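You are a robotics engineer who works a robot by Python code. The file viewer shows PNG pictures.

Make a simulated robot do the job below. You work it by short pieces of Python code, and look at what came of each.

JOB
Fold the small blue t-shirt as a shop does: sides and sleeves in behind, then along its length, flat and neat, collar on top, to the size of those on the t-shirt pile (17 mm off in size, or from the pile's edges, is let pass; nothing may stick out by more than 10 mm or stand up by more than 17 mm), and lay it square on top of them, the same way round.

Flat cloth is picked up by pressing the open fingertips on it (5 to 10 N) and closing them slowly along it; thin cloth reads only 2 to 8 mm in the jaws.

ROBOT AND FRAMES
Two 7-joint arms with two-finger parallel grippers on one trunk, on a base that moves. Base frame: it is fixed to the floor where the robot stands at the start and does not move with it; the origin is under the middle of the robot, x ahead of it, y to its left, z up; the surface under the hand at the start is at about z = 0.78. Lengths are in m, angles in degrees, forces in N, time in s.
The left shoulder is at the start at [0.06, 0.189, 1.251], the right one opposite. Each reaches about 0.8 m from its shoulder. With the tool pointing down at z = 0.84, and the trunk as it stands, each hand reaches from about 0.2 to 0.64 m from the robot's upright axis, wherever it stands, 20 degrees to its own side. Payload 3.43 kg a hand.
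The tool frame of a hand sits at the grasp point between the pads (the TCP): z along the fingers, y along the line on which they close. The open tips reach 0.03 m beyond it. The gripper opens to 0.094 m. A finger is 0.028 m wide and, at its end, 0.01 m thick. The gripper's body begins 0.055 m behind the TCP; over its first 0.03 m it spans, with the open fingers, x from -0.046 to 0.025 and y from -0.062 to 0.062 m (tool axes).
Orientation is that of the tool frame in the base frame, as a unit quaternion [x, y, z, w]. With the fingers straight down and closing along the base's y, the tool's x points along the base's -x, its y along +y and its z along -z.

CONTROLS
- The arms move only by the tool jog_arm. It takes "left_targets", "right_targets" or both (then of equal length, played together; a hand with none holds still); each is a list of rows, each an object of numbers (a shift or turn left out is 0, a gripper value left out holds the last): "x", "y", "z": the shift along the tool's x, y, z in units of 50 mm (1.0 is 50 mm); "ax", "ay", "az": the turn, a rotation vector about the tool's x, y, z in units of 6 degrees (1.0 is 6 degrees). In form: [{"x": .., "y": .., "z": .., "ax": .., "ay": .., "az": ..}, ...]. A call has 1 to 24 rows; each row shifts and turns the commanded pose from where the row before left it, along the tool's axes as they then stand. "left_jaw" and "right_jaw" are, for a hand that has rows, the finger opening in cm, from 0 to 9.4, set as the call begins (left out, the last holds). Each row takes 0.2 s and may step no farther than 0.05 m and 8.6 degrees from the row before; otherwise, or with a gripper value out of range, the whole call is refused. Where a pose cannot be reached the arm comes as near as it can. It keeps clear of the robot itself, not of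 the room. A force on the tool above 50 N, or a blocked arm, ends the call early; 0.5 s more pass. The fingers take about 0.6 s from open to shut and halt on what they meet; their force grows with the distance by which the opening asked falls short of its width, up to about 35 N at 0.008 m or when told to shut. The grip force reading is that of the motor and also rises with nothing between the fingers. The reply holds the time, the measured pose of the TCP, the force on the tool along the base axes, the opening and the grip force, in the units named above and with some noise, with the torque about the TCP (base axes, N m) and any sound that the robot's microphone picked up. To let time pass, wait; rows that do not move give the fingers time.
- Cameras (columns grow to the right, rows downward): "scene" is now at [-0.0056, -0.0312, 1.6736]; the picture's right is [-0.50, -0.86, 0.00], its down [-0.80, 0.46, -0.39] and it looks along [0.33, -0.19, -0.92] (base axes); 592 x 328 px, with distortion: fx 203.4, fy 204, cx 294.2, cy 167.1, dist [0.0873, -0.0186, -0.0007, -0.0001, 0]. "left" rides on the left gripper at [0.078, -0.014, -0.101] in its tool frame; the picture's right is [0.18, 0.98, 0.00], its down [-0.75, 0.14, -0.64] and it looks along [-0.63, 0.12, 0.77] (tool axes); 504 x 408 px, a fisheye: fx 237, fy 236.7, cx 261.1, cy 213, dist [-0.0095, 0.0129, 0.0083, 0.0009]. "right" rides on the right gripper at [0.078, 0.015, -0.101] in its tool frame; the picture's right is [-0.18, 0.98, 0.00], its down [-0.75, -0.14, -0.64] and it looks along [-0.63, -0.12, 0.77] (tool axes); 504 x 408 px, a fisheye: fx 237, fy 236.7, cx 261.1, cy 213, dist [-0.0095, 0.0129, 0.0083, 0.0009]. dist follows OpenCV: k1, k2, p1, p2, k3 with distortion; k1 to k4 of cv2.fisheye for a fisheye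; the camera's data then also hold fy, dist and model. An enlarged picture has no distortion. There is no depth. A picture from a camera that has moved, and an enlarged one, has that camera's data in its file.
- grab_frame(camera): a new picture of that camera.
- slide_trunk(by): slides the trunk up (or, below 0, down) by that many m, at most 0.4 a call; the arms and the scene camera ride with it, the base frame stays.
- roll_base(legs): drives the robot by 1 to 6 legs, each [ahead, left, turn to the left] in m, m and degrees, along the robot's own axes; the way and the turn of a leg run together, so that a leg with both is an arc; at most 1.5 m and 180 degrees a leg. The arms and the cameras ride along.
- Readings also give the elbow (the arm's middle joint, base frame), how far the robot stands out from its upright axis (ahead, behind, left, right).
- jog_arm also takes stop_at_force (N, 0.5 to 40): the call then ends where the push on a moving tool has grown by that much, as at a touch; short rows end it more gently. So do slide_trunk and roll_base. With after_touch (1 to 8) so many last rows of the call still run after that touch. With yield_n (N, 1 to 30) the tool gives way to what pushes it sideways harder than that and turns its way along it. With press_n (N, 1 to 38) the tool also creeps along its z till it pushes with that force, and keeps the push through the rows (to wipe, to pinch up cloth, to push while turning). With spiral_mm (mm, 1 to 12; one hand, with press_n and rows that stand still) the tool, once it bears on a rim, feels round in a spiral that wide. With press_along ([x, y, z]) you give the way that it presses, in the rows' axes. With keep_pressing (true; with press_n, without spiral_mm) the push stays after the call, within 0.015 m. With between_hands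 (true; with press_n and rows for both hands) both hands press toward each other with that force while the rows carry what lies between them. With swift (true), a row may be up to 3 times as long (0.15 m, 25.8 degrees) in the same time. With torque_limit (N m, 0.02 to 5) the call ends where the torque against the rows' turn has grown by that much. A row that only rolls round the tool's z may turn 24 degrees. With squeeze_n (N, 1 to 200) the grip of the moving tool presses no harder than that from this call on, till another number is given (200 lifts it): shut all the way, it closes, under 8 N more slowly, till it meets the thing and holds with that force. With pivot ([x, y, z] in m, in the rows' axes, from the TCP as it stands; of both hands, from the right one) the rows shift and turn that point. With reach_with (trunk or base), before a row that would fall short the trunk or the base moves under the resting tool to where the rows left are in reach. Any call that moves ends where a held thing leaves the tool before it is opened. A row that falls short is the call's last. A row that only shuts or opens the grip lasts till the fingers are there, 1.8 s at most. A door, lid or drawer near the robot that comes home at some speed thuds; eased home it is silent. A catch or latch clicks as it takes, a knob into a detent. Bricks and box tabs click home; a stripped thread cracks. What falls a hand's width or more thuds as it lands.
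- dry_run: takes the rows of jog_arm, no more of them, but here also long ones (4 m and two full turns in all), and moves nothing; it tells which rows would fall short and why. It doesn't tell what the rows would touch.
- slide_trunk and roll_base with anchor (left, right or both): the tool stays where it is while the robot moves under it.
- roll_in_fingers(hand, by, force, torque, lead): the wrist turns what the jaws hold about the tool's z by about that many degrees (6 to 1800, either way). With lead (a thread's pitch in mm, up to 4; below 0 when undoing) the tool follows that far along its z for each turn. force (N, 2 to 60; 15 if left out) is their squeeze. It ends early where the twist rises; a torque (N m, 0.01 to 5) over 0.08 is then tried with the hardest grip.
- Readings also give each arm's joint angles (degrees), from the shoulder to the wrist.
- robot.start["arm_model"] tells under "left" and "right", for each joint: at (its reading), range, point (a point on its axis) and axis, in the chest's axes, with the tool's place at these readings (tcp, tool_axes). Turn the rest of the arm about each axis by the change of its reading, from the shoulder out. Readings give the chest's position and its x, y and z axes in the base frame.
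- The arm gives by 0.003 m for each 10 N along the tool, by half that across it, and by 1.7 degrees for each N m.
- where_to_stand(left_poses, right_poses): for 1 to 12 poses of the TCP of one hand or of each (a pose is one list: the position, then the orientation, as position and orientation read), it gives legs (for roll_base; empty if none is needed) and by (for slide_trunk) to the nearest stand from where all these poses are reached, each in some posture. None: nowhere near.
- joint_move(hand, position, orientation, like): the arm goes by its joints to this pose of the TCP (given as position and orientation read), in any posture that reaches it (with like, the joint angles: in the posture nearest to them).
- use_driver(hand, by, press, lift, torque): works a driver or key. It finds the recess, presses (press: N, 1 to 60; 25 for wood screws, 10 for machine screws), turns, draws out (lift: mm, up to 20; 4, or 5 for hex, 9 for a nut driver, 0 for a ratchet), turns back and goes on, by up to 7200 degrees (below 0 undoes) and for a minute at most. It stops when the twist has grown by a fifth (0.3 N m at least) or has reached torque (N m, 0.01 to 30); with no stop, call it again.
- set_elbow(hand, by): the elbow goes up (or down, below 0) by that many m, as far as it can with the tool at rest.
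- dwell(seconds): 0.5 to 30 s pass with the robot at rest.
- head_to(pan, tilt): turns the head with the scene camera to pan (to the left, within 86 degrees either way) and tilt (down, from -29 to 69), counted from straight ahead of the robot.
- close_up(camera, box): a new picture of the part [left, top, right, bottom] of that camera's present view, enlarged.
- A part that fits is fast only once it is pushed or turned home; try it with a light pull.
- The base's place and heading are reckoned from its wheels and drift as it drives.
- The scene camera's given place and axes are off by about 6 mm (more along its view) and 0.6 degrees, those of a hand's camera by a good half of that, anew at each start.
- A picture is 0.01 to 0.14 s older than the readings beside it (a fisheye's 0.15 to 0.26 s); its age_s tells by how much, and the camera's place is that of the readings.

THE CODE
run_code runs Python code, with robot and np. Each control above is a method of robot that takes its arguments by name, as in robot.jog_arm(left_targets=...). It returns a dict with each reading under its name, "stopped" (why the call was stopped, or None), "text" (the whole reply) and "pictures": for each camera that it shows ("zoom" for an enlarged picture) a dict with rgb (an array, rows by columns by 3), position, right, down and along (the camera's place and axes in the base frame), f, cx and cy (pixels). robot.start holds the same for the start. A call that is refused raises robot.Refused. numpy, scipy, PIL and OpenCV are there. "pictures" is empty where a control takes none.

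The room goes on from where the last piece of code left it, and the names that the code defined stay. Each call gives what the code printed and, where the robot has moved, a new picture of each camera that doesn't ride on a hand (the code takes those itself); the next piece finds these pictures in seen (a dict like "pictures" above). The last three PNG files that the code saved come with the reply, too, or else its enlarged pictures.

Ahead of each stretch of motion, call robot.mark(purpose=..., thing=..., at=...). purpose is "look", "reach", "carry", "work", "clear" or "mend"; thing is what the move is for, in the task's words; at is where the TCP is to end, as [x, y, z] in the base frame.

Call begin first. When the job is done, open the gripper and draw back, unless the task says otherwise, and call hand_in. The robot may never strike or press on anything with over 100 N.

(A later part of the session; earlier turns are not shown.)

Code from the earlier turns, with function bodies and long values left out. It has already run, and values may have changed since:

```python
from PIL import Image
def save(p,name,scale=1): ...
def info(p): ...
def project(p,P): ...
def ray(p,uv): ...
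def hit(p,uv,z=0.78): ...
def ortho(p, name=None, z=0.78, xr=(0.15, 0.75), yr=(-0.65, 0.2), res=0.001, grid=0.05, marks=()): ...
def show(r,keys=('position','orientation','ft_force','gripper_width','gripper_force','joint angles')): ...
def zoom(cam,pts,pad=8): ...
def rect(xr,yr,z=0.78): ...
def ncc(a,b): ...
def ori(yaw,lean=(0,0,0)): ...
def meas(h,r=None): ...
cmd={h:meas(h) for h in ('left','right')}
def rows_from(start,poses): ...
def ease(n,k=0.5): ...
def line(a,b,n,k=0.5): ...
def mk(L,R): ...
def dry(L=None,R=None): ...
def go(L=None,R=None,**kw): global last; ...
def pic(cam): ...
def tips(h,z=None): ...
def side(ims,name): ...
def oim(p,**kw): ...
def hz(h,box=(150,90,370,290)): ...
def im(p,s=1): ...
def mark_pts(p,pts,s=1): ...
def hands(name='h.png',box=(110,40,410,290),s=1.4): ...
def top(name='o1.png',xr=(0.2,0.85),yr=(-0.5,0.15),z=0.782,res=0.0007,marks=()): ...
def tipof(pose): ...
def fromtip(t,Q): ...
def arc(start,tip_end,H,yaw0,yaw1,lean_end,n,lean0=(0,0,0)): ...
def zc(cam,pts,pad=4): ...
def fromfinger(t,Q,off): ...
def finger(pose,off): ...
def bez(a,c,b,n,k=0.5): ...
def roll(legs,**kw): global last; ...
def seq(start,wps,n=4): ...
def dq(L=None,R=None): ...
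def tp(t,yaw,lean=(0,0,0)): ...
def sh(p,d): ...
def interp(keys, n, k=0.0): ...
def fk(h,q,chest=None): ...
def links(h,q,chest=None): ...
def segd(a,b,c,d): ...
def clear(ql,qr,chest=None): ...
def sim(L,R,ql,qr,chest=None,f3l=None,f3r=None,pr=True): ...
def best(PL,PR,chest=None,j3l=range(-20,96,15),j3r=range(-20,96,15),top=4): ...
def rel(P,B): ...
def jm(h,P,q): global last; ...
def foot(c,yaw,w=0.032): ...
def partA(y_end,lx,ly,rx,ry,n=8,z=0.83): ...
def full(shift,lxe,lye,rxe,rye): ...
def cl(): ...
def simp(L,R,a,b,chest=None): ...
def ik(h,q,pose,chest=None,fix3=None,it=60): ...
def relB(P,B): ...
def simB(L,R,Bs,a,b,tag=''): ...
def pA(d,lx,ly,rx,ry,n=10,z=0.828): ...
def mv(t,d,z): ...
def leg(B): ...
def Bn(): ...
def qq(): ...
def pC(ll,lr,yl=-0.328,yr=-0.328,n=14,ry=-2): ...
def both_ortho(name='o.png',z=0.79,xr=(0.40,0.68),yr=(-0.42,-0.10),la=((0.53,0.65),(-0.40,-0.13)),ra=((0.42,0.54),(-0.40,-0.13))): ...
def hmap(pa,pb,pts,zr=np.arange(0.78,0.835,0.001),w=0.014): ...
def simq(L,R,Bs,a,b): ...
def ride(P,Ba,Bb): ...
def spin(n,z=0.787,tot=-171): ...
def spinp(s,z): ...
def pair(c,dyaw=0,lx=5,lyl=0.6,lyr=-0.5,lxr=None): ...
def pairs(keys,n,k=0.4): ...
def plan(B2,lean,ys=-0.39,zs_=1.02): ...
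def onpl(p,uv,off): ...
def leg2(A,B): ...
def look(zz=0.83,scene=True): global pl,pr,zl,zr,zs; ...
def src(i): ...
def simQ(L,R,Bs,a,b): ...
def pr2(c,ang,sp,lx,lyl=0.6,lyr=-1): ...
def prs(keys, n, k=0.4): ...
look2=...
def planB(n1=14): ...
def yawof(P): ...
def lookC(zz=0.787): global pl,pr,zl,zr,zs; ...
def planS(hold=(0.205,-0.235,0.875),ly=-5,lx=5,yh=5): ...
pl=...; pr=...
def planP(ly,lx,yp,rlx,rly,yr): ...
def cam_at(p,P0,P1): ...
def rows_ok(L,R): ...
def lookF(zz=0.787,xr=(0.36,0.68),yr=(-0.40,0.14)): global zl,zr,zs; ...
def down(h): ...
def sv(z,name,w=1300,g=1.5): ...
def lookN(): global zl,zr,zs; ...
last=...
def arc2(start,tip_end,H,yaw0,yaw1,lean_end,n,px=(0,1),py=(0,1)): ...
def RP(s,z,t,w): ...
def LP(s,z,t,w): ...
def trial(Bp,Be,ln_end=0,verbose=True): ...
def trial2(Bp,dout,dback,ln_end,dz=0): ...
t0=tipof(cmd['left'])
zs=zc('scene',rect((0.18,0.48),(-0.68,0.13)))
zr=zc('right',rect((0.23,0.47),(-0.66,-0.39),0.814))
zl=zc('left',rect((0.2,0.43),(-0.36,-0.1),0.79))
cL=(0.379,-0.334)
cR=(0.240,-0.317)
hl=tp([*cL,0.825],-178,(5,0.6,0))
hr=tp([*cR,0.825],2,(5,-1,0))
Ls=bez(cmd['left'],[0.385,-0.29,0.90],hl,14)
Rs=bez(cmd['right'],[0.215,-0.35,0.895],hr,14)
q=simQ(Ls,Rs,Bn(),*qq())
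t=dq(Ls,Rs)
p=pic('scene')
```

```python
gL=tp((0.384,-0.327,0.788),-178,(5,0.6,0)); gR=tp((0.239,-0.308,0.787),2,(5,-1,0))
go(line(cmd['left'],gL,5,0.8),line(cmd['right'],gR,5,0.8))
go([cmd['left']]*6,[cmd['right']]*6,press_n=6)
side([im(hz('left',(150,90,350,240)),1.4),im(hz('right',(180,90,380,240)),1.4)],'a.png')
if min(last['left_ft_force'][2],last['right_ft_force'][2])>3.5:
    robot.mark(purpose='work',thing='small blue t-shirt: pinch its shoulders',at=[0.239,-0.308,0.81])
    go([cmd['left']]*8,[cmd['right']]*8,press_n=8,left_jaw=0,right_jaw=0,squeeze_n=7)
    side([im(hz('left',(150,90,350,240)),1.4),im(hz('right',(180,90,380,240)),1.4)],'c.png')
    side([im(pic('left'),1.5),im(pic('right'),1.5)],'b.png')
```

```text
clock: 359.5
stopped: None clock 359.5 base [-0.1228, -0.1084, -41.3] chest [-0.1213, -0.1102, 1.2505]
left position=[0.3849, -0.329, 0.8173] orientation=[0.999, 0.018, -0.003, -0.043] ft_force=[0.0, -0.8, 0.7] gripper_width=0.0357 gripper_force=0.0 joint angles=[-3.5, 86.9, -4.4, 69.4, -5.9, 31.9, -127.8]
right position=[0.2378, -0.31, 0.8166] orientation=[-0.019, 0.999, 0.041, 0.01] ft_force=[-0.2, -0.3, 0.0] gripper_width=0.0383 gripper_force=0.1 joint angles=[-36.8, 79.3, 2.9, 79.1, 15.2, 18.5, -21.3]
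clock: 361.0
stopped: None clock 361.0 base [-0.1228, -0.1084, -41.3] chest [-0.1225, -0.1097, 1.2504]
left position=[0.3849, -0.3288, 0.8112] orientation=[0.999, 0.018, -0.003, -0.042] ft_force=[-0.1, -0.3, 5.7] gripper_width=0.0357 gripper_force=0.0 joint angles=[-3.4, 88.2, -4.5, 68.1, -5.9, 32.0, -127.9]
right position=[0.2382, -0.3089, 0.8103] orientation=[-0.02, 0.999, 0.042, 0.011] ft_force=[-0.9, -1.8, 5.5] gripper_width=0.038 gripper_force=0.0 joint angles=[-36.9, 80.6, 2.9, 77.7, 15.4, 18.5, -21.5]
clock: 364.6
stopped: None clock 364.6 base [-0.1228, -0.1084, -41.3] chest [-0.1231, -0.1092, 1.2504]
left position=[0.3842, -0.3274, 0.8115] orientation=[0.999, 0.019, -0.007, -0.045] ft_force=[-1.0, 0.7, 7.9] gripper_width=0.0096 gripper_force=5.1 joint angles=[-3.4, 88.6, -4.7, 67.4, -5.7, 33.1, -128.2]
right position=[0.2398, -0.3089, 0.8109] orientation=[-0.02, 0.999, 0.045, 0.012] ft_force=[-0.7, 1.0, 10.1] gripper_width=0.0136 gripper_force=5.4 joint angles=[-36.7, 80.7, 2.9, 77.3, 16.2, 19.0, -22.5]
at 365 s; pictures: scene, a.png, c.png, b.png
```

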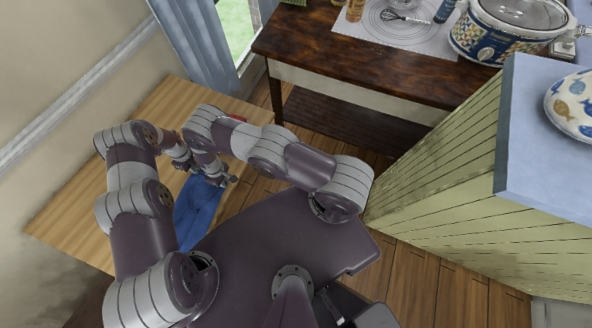

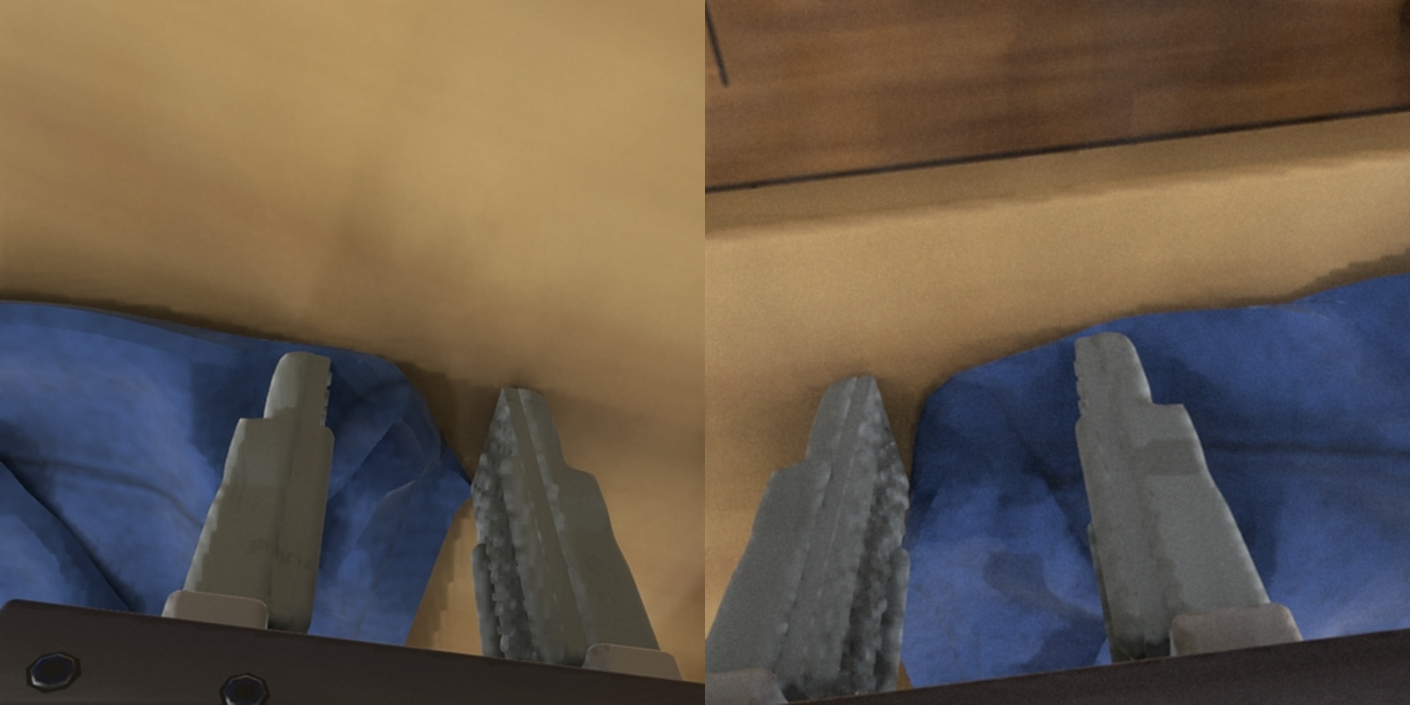

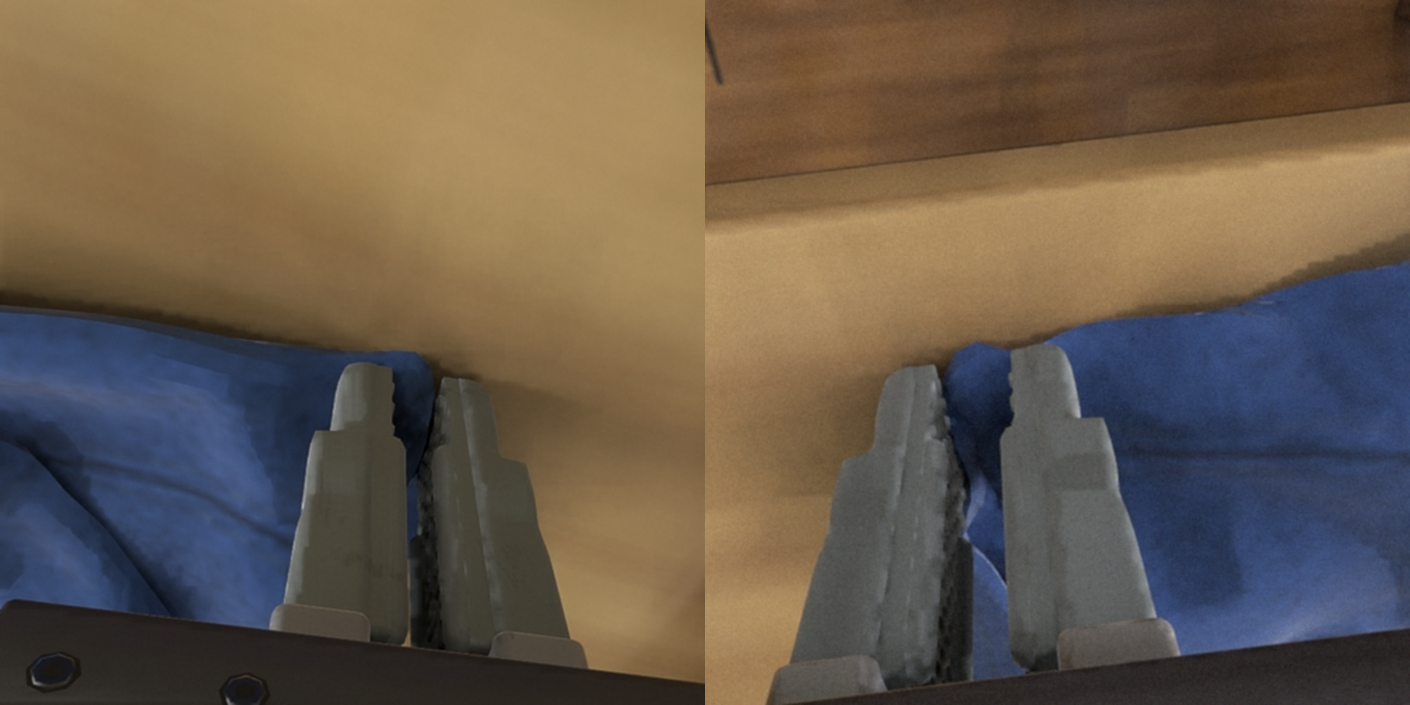

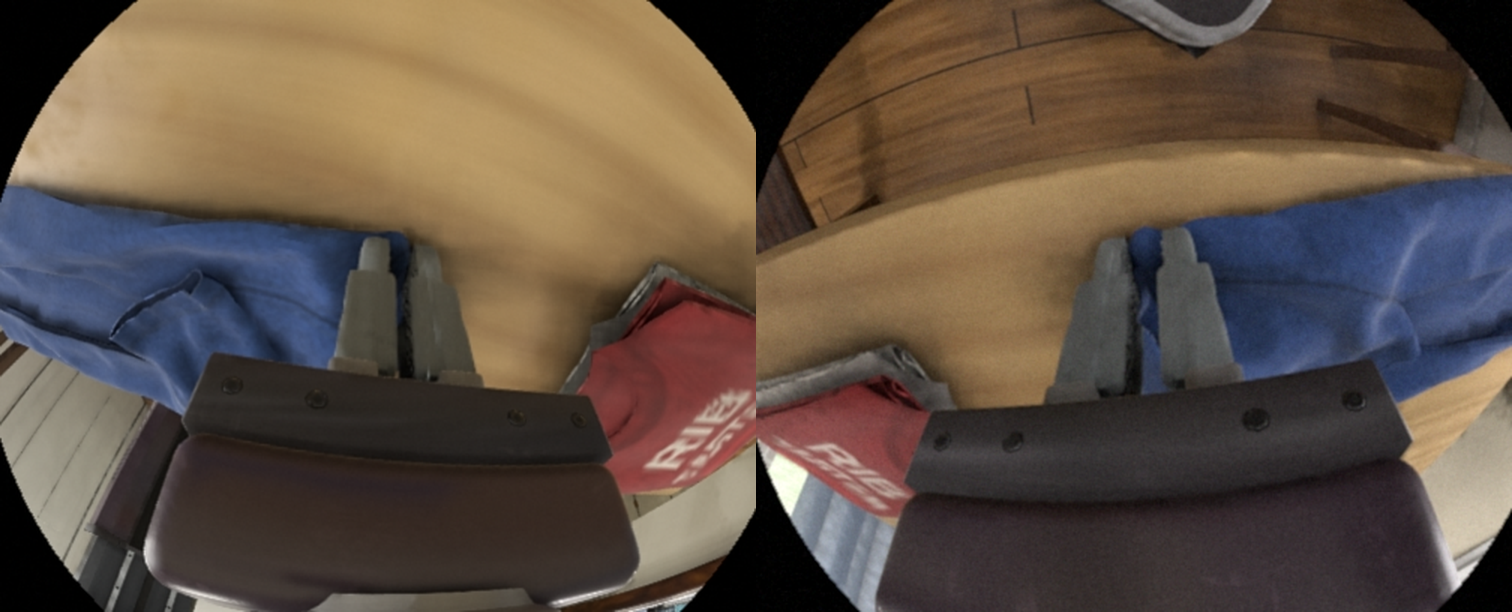

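```python
go([cmd['left']]*4,[cmd['right']]*4,press_n=5,left_jaw=0,right_jaw=0,squeeze_n=25)
side([im(hz('left',(190,110,320,230)),1.4),im(hz('right',(200,110,330,230)),1.4)],'c.png')
tL=tipof(cmd['left']); tR=tipof(cmd['right']); print(tL,tR)
```

```text
clock: 366.1
stopped: None clock 366.1 base [-0.1228, -0.1084, -41.3] chest [-0.1226, -0.1098, 1.2506]
left position=[0.384, -0.3287, 0.8121] orientation=[0.999, 0.019, -0.003, -0.042] ft_force=[-0.8, -0.5, 4.8] gripper_width=0.0035 gripper_force=21.6 joint angles=[-3.5, 87.9, -4.3, 68.3, -5.8, 31.9, -127.9]
right position=[0.2392, -0.3088, 0.8125] orientation=[-0.018, 0.999, 0.041, 0.011] ft_force=[0.2, -0.8, 6.2] gripper_width=0.0038 gripper_force=21.3 joint angles=[-36.9, 80.3, 2.9, 77.8, 15.1, 18.7, -20.8]
[ 0.38377233 -0.32618628  0.78220637] [ 0.23981498 -0.30633089  0.78260811]
at 366 s; pictures: scene, c.png
```

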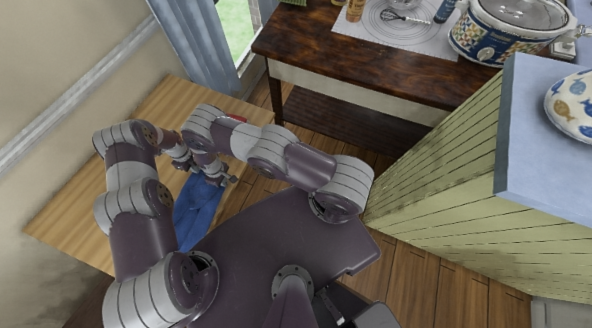

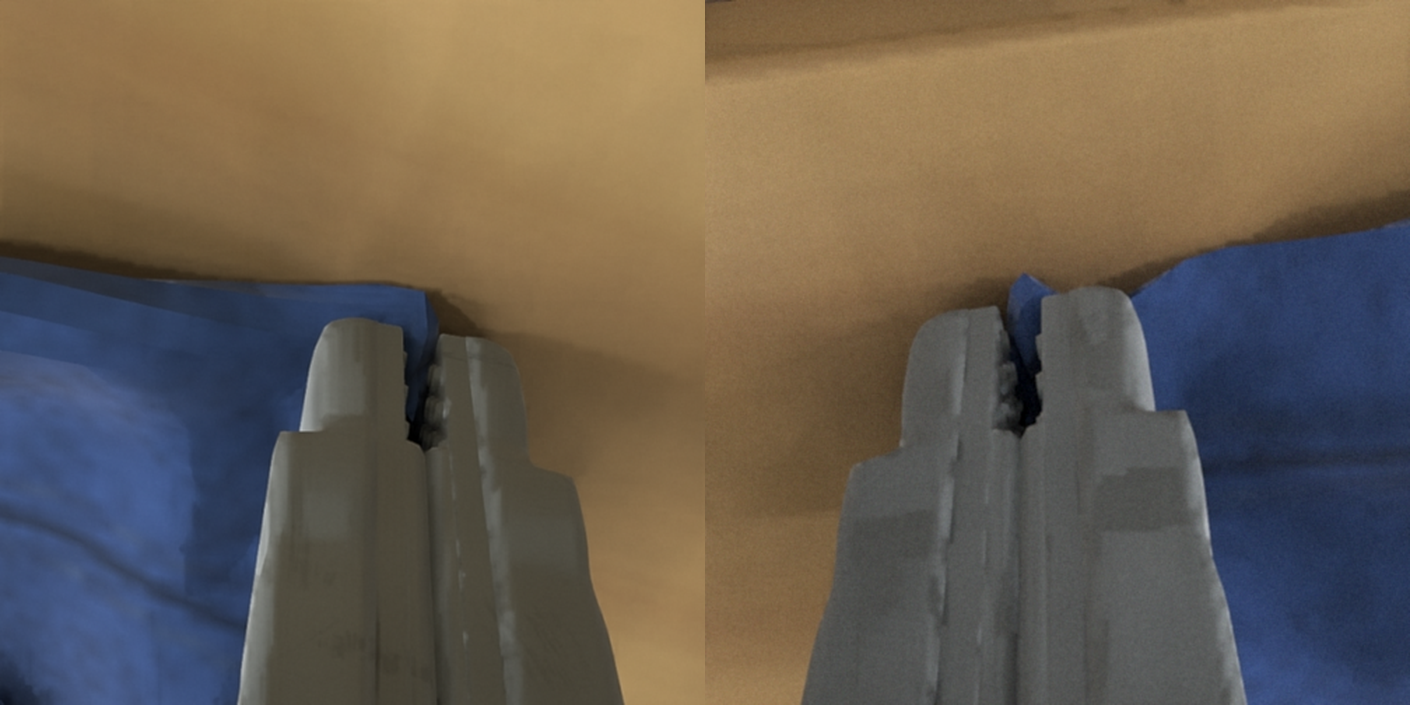

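```python
def pr3(c,ang,lx,stag=-0.0125,half=0.0716):
    # stag: how far the left grip lies toward +y of the pair's cross line (the right one the other way)
    ca,sa=np.cos(np.radians(ang)),np.sin(np.radians(ang))
    hh=np.array([half*ca-stag*sa,half*sa+stag*ca,0]); c=np.asarray(c,float)
    return tp(c+hh,-180+ang,(lx,0.6,0)),tp(c-hh,ang,(lx,-1,0))
def prs3(keys,n,k=0.4):
    from scipy.interpolate import PchipInterpolator
    K=np.array(keys,float); f=PchipInterpolator(K[:,0],K[:,1:])
    P=[pr3(v[:3],v[3],v[4],v[5]) for v in f(ease(n,k))]
    return [p[0] for p in P],[p[1] for p in P]
c0=(tL+tR)/2; print(c0,[tipof(p) for p in pr3(c0,2,5)])
L,R=prs3([[0,*c0,2,5,-0.0125],[0.25,c0[0]+0.001,c0[1]-0.003,0.806,2.3,5,-0.0125],[0.6,0.322,-0.340,0.846,4,4,-0.0125],[1,0.334,-0.385,0.862,5.6,3,-0.0125]],10,0.4)
q=simQ(L,R,Bn(),*qq()); t=dq(L,R); print(t[:200],q[0].round(),q[1].round(),q[2:])
if 'every row' in t and q[2]>10:
    robot.mark(purpose='carry',thing='small blue t-shirt: draw its lower half onto the t-shirt pile',at=[0.31,-0.85,0.89])
    go(L,R); print(cl())
    def lookP(xr=(0.18,0.50),yr=(-0.68,-0.12),zz=0.814,res=0.0006):
        global pl,pr
        pl=pic('left'); pr=pic('right'); side([im(pl,1.5),im(pr,1.5)],'b.png')
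        kw=dict(z=zz,xr=xr,yr=yr,res=res,grid=0.02)
        A=oim(pl,**kw); B_=oim(pr,**kw); W=Image.new('RGB',(A.size[0],A.size[1]*2)); W.paste(A,(0,0)); W.paste(B_,(0,A.size[1])); W.save('a.png')
    lookP()
    zs=zc('scene',rect((0.18,0.48),(-0.45,0.05))); sv(zs,'c.png',1000,1.4)
```

```text
[ 0.31179366 -0.31625859  0.78240724] [array([ 0.38378628, -0.32625217,  0.78240724]), array([ 0.23980103, -0.30626501,  0.78240724])]
every row is in reach [  -6.   87.  -11.   58.   -2.   48. -125.] [-29.  72.  -1.  80.   7.  28. -24.] (24, 0.0001, 7)
clock: 368.7
stopped: None clock 368.7 base [-0.1228, -0.1084, -41.3] chest [-0.1213, -0.1105, 1.2504]
left position=[0.4068, -0.3921, 0.89] orientation=[0.999, 0.048, -0.006, -0.026] ft_force=[-0.5, -0.1, 0.4] gripper_width=0.0032 gripper_force=20.7 joint angles=[-6.0, 85.6, -9.2, 59.3, -2.0, 46.8, -125.7]
right position=[0.2603, -0.3819, 0.889] orientation=[-0.047, 0.998, 0.029, 0.009] ft_force=[0.1, -0.3, -0.6] gripper_width=0.0035 gripper_force=20.4 joint angles=[-28.9, 71.3, 0.7, 79.9, 7.3, 28.0, -24.4]
(np.float64(0.043), 'j4', 'fore0')
at 369 s; pictures: scene, b.png, a.png, c.png
```

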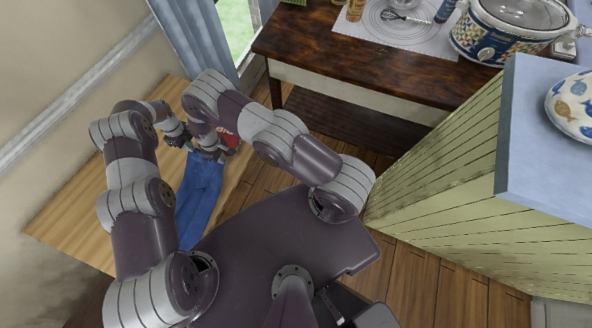

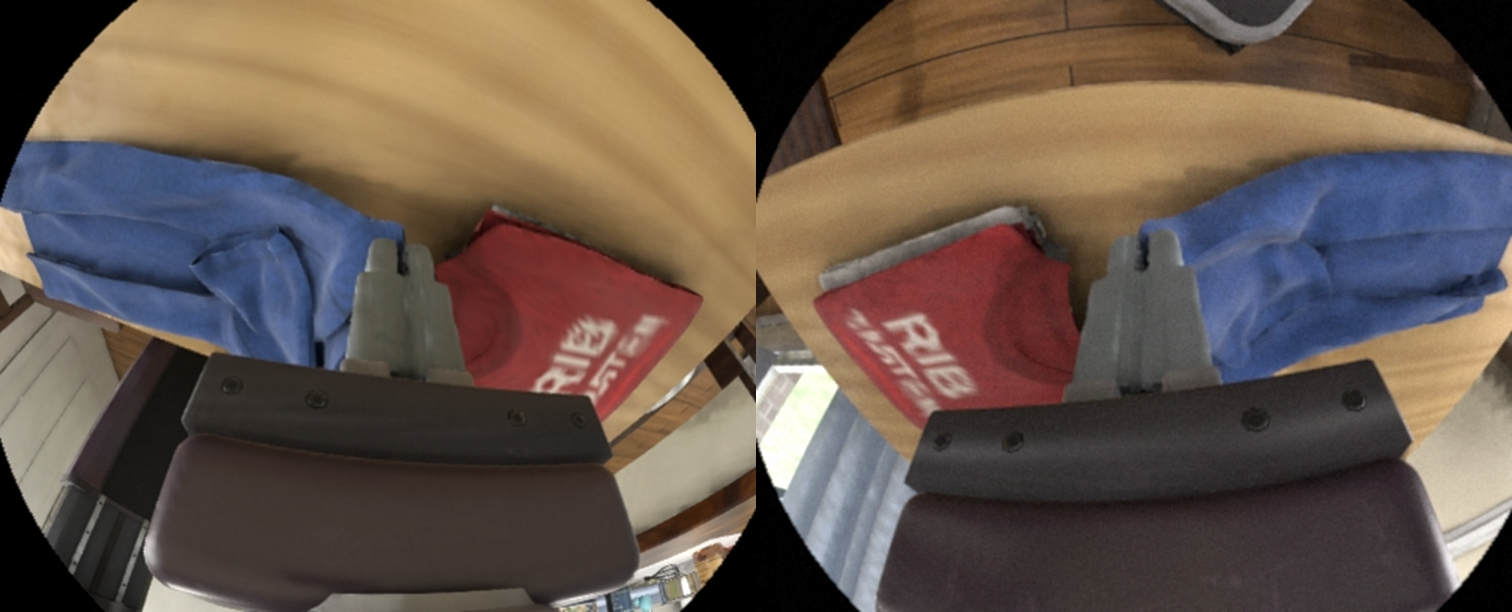

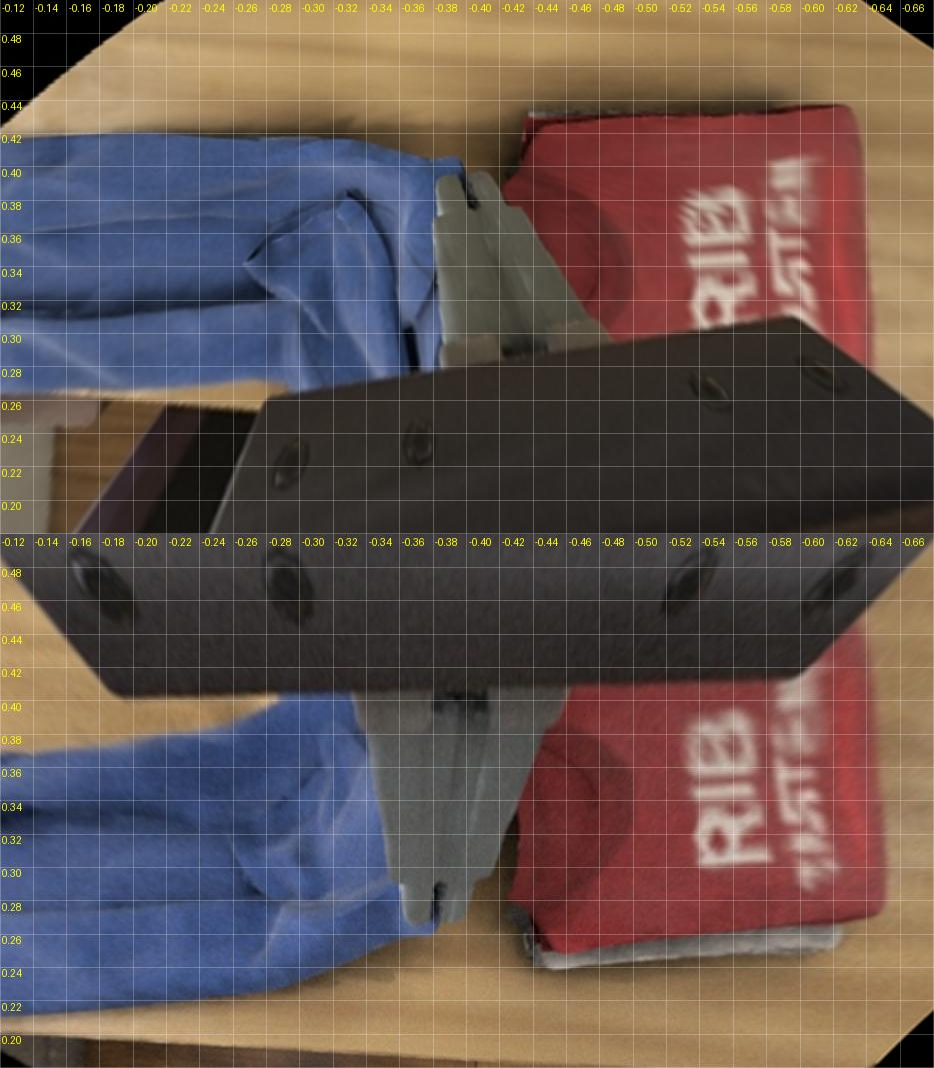

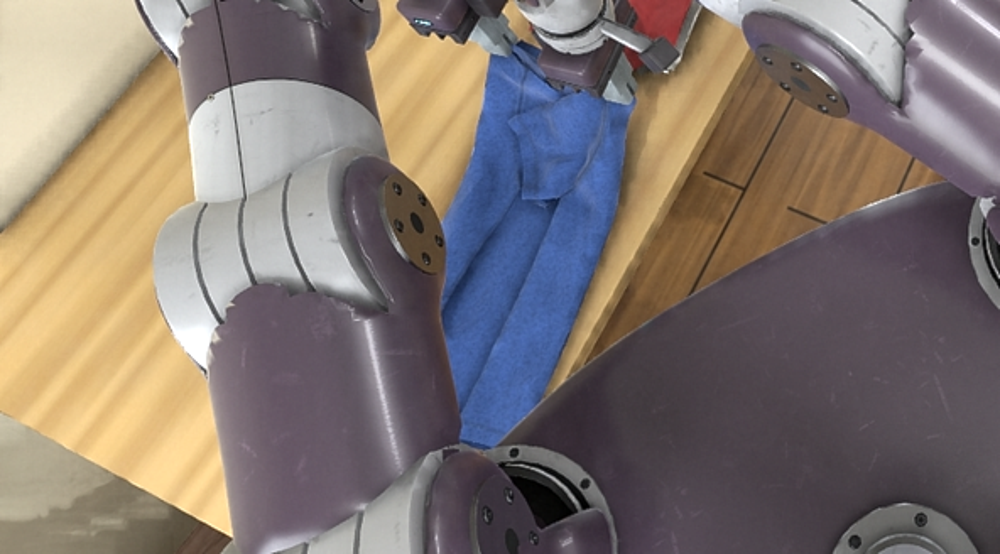

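```python
x,y,hd=last['robot x, y, heading']
roll([leg([x+0.32*0.094,y-0.32*0.9956,hd])])
print(tipof(cmd['left']),tipof(cmd['right']))
lookP(yr=(-0.80,-0.24))
zs=zc('scene',rect((0.2,0.48),(-0.72,-0.28))); sv(zs,'c.png',1000,1.4)
```

```text
clock: 371.4
stopped: None clock 371.4 base [-0.0932, -0.4281, -41.9] chest [-0.0929, -0.4321, 1.2504]
left position=[0.4345, -0.7157, 0.89] orientation=[0.999, 0.046, -0.006, -0.026] ft_force=[-0.4, -0.6, 0.5] gripper_width=0.0032 gripper_force=21.1 joint angles=[-6.0, 85.6, -9.2, 59.3, -1.9, 46.8, -125.8]
right position=[0.2876, -0.7054, 0.8894] orientation=[-0.045, 0.999, 0.029, 0.009] ft_force=[0.0, 0.0, -0.1] gripper_width=0.0035 gripper_force=20.9 joint angles=[-28.9, 71.3, 0.7, 79.9, 7.3, 28.1, -24.5]
[ 0.43406896 -0.7141594   0.86004268] [ 0.28806072 -0.70363911  0.85945527]
at 371 s; pictures: scene, b.png, a.png, c.png
```

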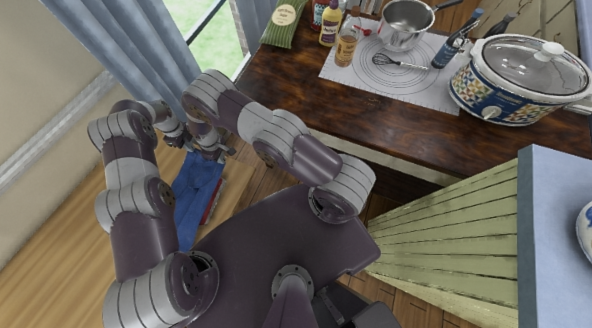

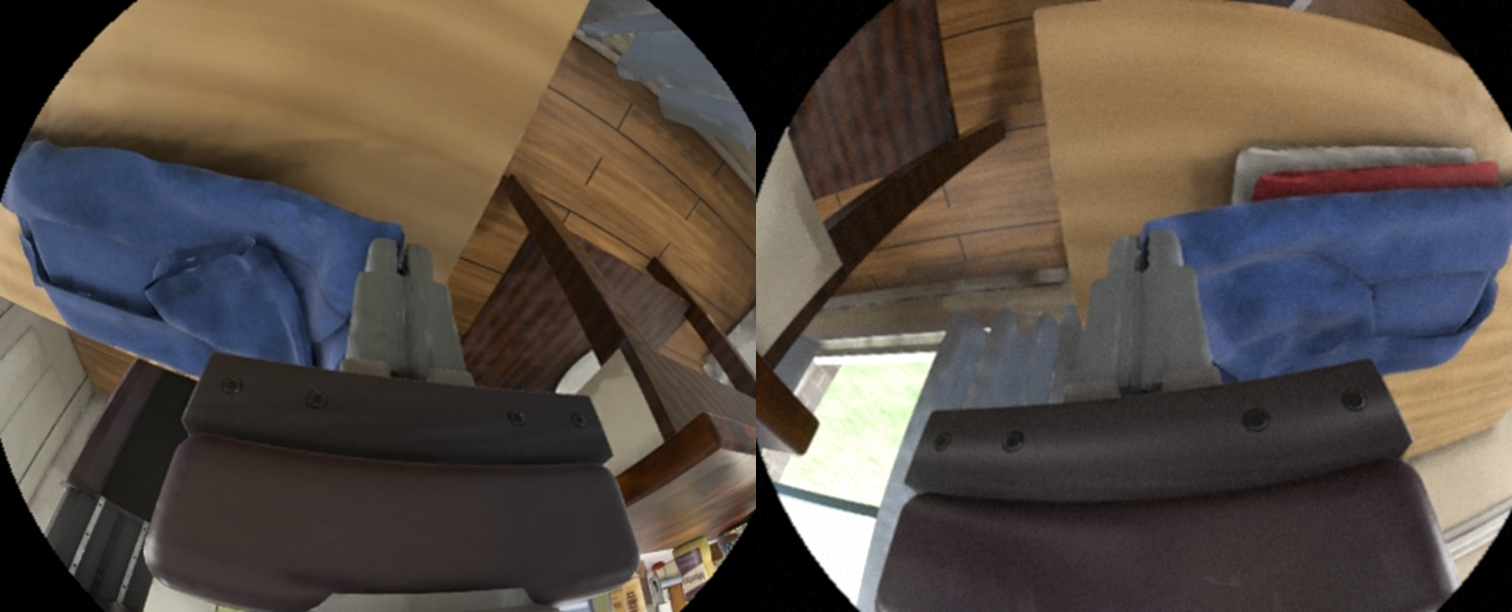

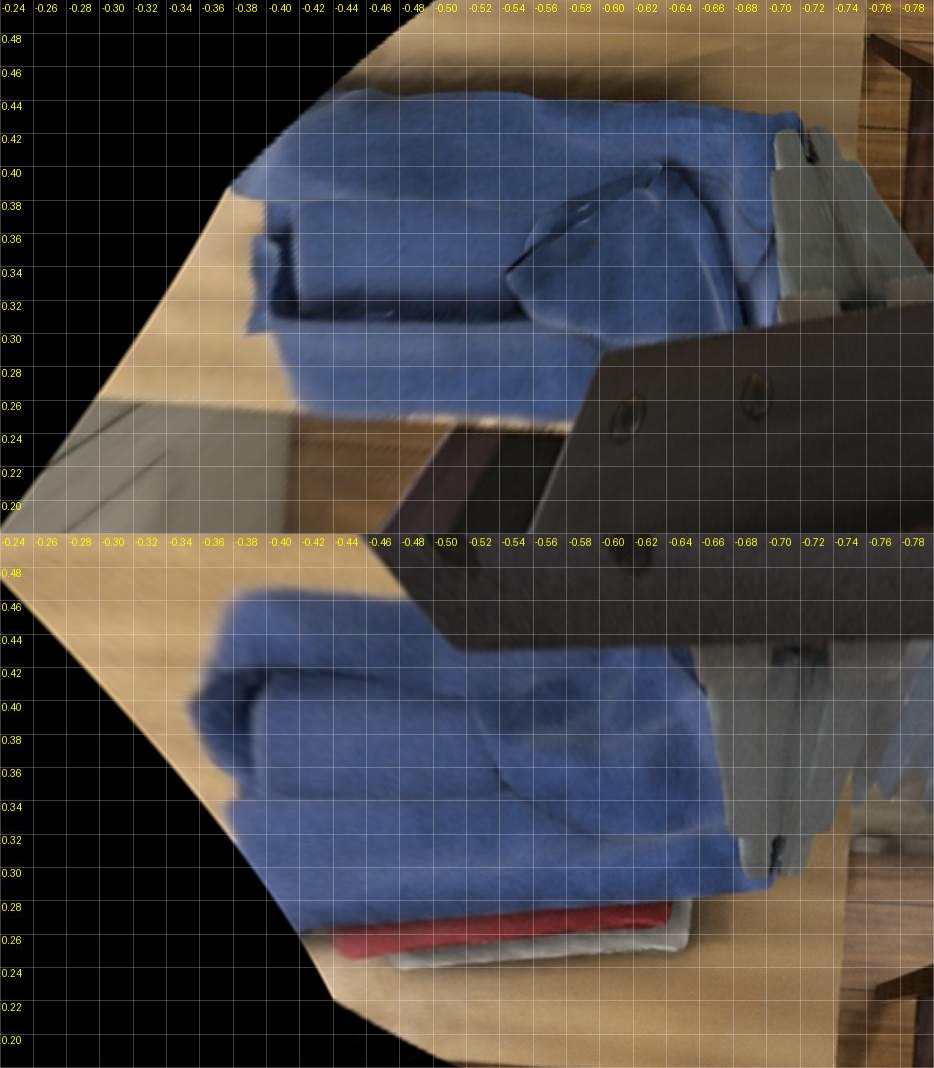

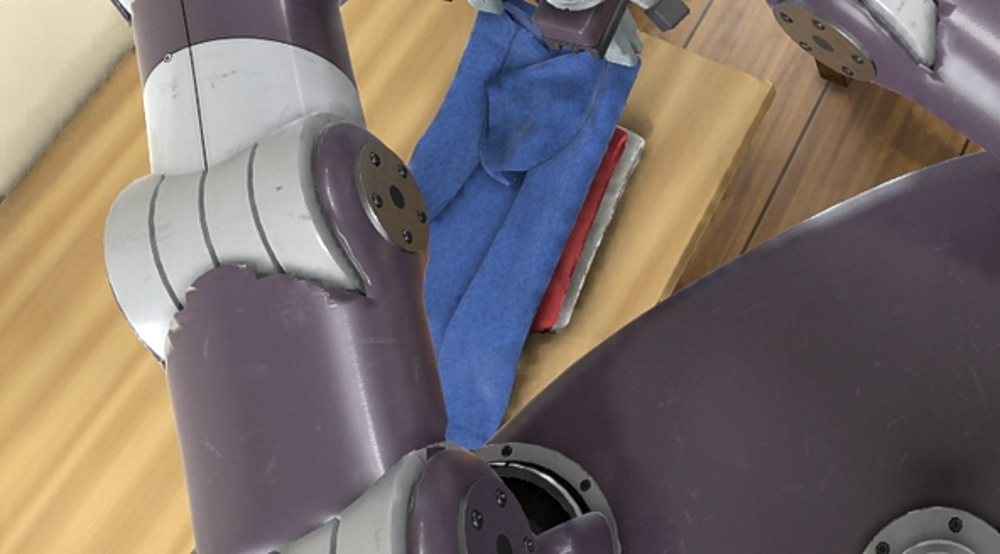

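```python
zr=zc('right',rect((0.23,0.33),(-0.68,-0.44),0.814)); zl=zc('left',rect((0.40,0.47),(-0.68,-0.45),0.814)); zs=zc('scene',rect((0.22,0.46),(-0.70,-0.36),0.814),pad=2)
def vs(ims,name):
    W=Image.new('RGB',(max(i.size[0] for i in ims),sum(i.size[1] for i in ims))); y=0
    for i in ims: W.paste(i,(0,y)); y+=i.size[1]
    W.save(name)
vs([oim(zl,z=0.82,xr=(0.38,0.48),yr=(-0.74,-0.38),res=0.0003,grid=0.02),oim(zr,z=0.814,xr=(0.22,0.34),yr=(-0.74,-0.38),res=0.0003,grid=0.02),oim(zs,z=0.814,xr=(0.22,0.34),yr=(-0.74,-0.38),res=0.0003,grid=0.02)],'a.png')
print(zl['position'],zr['position'],zs['position'])
```

```text
[ 0.5122 -0.6994  0.9907] [ 0.2068 -0.7033  0.9887] [-0.1181 -0.4497  1.6736]
at 371 s; pictures: a.png
```

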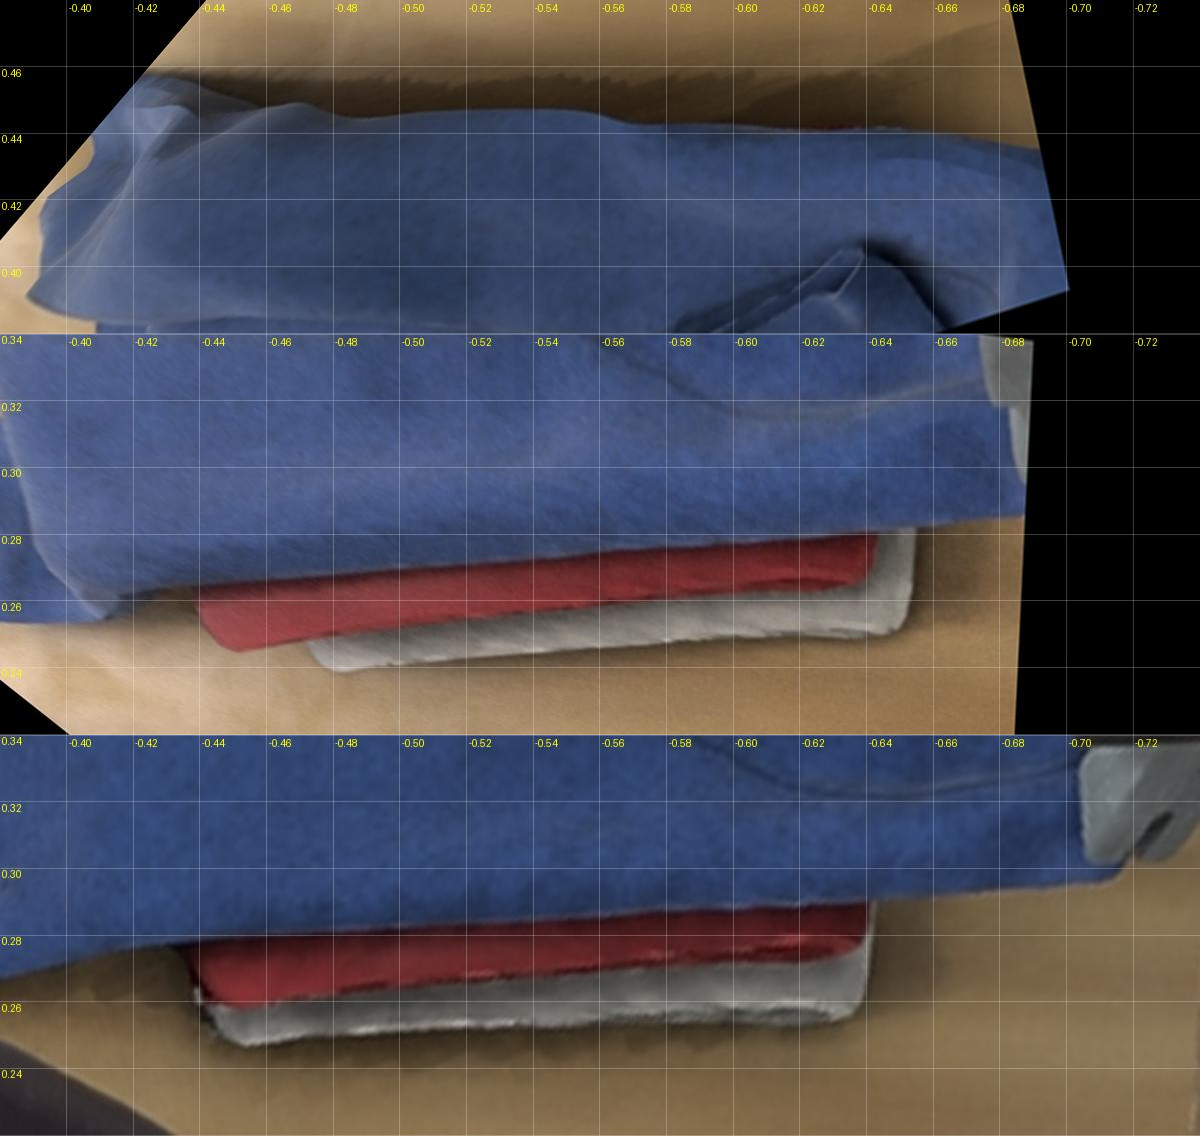

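```python
p=pic('scene')
def tri(pa,pxa,pb,pxb):
    A0=np.array(pa['position']); B0=np.array(pb['position']); da=hit(pa,pxa,0)-A0; db=hit(pb,pxb,0)-B0
    M=np.c_[da,-db]; s=np.linalg.lstsq(M,B0-A0,rcond=None)[0]; return (A0+da*s[0]).round(3),(B0+db*s[1]).round(3)
for px in ((246,84),(380,125),(510,160)):
    print(px,[hit(p,px,z).round(2) for z in (0.75,0.85,0.92)])
print('leg foot left cam',hit(pl,(341,118),0).round(2),'right cam',hit(pr,(163,86),0).round(2))
print('curtain foot',hit(pl,(415,45),0).round(2),hit(pl,(500,115),0).round(2))
sv(robot.close_up(camera='scene',box=[150,0,420,200])['pictures']['zoom'],'a.png',1100,1.2)
sv(robot.close_up(camera='left',box=[280,80,504,380])['pictures']['zoom'],'b.png',900,1.4)
```

```text
(246, 84) [array([ 0.43, -1.22,  0.75]), array([ 0.37, -1.14,  0.85]), array([ 0.33, -1.08,  0.92])]
(380, 125) [array([-0.36, -1.19,  0.75]), array([-0.33, -1.11,  0.85]), array([-0.31, -1.05,  0.92])]
(510, 160) [array([-0.95, -1.17,  0.75]), array([-0.86, -1.09,  0.85]), array([-0.8 , -1.03,  0.92])]
leg foot left cam [ 0.32 -1.06  0.  ] right cam [ 0.31 -1.06  0.  ]
curtain foot [ 0.77 -1.24  0.  ] [ 0.77 -1.91  0.  ]
at 371 s; pictures: a.png, b.png
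```

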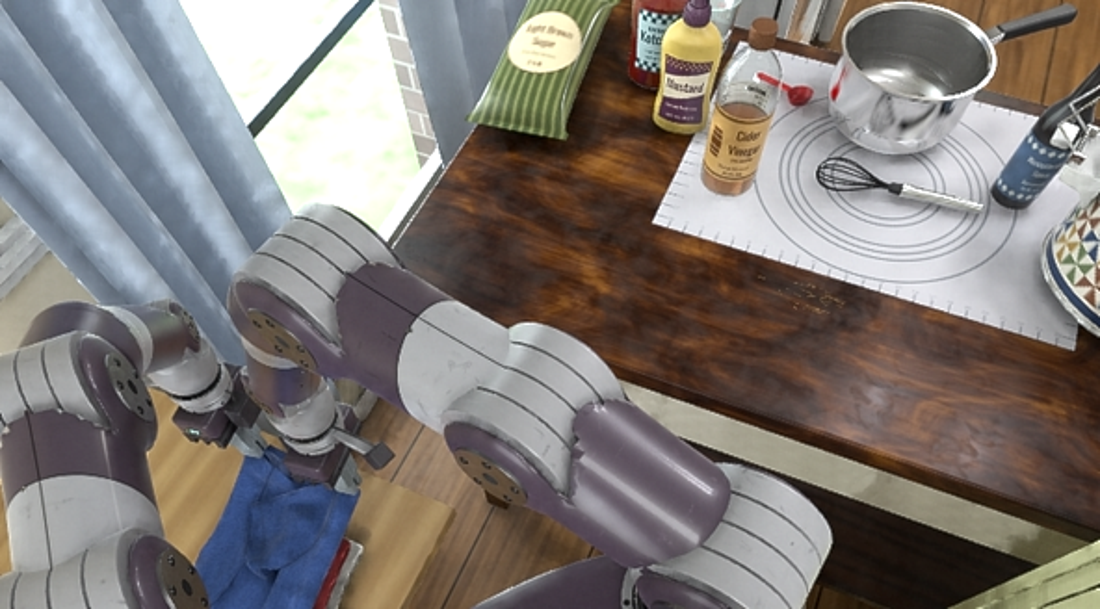

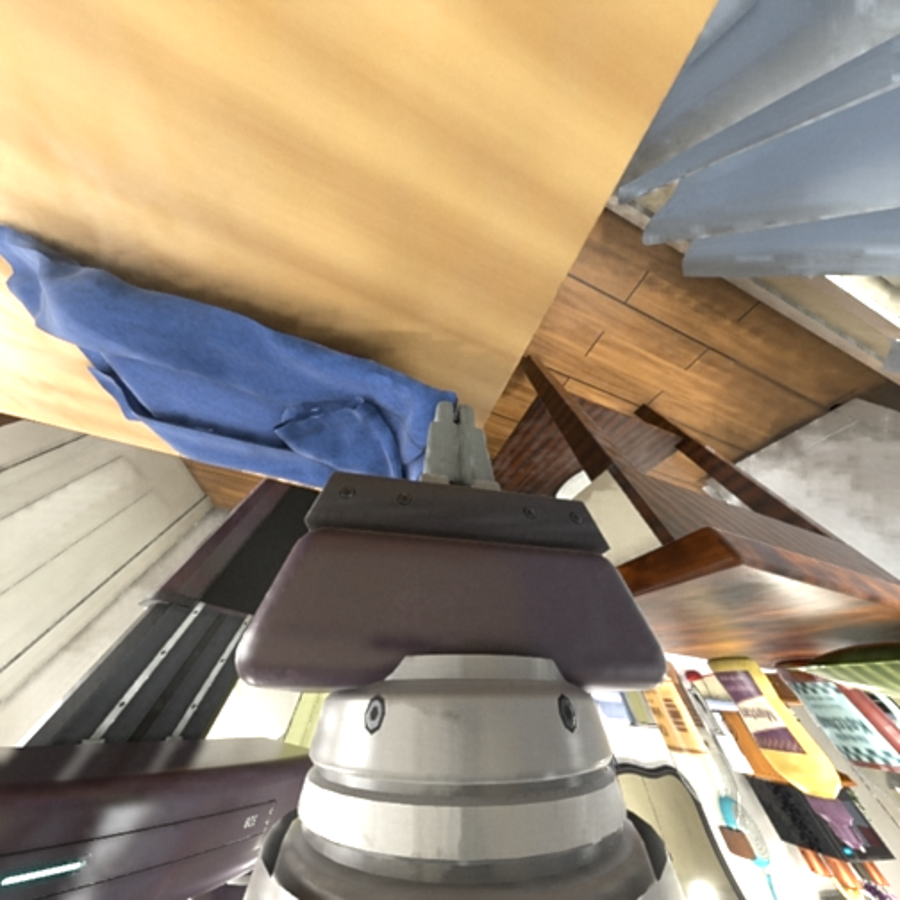

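```python
tL=tipof(cmd['left']); tR=tipof(cmd['right']); c0=(tL+tR)/2
hv=(tL-tR)/2; a0_=5.0; stag0=-hv[0]*np.sin(np.radians(a0_))+hv[1]*np.cos(np.radians(a0_)); print(c0,stag0)
L,R=prs3([[0,*c0,a0_,3,stag0],[1,c0[0]-0.003,c0[1]-0.014,0.864,7.5,3,-0.0065]],5,0.4)
q=simQ(L,R,Bn(),*qq()); t=dq(L,R); print(t[:200],q[0].round(),q[1].round(),q[2:])
if 'every row' in t and q[2]>10:
    go(L,R)
    x,y,hd=last['robot x, y, heading']
    roll([leg([x+0.075*0.075,y-0.075*0.997,hd])])
    print(tipof(cmd['left']),tipof(cmd['right']))
    zr=zc('right',rect((0.23,0.33),(-0.68,-0.52),0.814)); zl=zc('left',rect((0.38,0.47),(-0.68,-0.52),0.814)); zs=zc('scene',rect((0.22,0.46),(-0.70,-0.38),0.814),pad=2)
    vs([oim(zl,z=0.82,xr=(0.38,0.48),yr=(-0.74,-0.38),res=0.0003,grid=0.02),oim(zr,z=0.814,xr=(0.22,0.34),yr=(-0.74,-0.38),res=0.0003,grid=0.02),oim(zs,z=0.814,xr=(0.22,0.40),yr=(-0.74,-0.38),res=0.0003,grid=0.02)],'a.png')
    side([im(pic('left'),1.5),im(pic('right'),1.5)],'b.png')
```

```text
[ 0.36106484 -0.70889925  0.85974898] -0.011602855527138814
every row is in reach [  -7.   86.   -9.   58.   -2.   48. -123.] [-26.  72.   0.  79.   7.  29. -29.] (44, 0.0, 7)
clock: 372.9
stopped: None clock 372.9 base [-0.0932, -0.428, -41.9] chest [-0.0929, -0.4322, 1.2503]
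left position=[0.4302, -0.7212, 0.8942] orientation=[0.997, 0.065, -0.005, -0.028] ft_force=[0.0, -1.0, 0.1] gripper_width=0.0032 gripper_force=20.8 joint angles=[-6.7, 85.5, -9.3, 58.9, -2.0, 47.7, -122.7]
right position=[0.286, -0.7271, 0.8937] orientation=[-0.067, 0.997, 0.026, 0.01] ft_force=[0.4, -0.1, -0.2] gripper_width=0.0035 gripper_force=20.7 joint angles=[-26.4, 71.0, 0.6, 79.3, 6.5, 28.9, -28.7]
clock: 374.3
stopped: None clock 374.3 base [-0.0899, -0.5043, -41.8] chest [-0.0854, -0.5089, 1.2503]
left position=[0.4377, -0.7973, 0.8934] orientation=[0.998, 0.064, -0.004, -0.028] ft_force=[-0.4, -0.5, 0.2] gripper_width=0.0032 gripper_force=21.2 joint angles=[-6.8, 85.3, -9.3, 59.1, -2.1, 47.4, -122.7]
right position=[0.2932, -0.8032, 0.8926] orientation=[-0.067, 0.997, 0.027, 0.01] ft_force=[-0.1, -0.4, -0.9] gripper_width=0.0035 gripper_force=20.7 joint angles=[-26.3, 71.0, 0.6, 79.4, 6.6, 28.9, -28.8]
[ 0.43735327 -0.79564021  0.86344796] [ 0.29368999 -0.80154355  0.86264977]
at 374 s; pictures: scene, a.png, b.png
```

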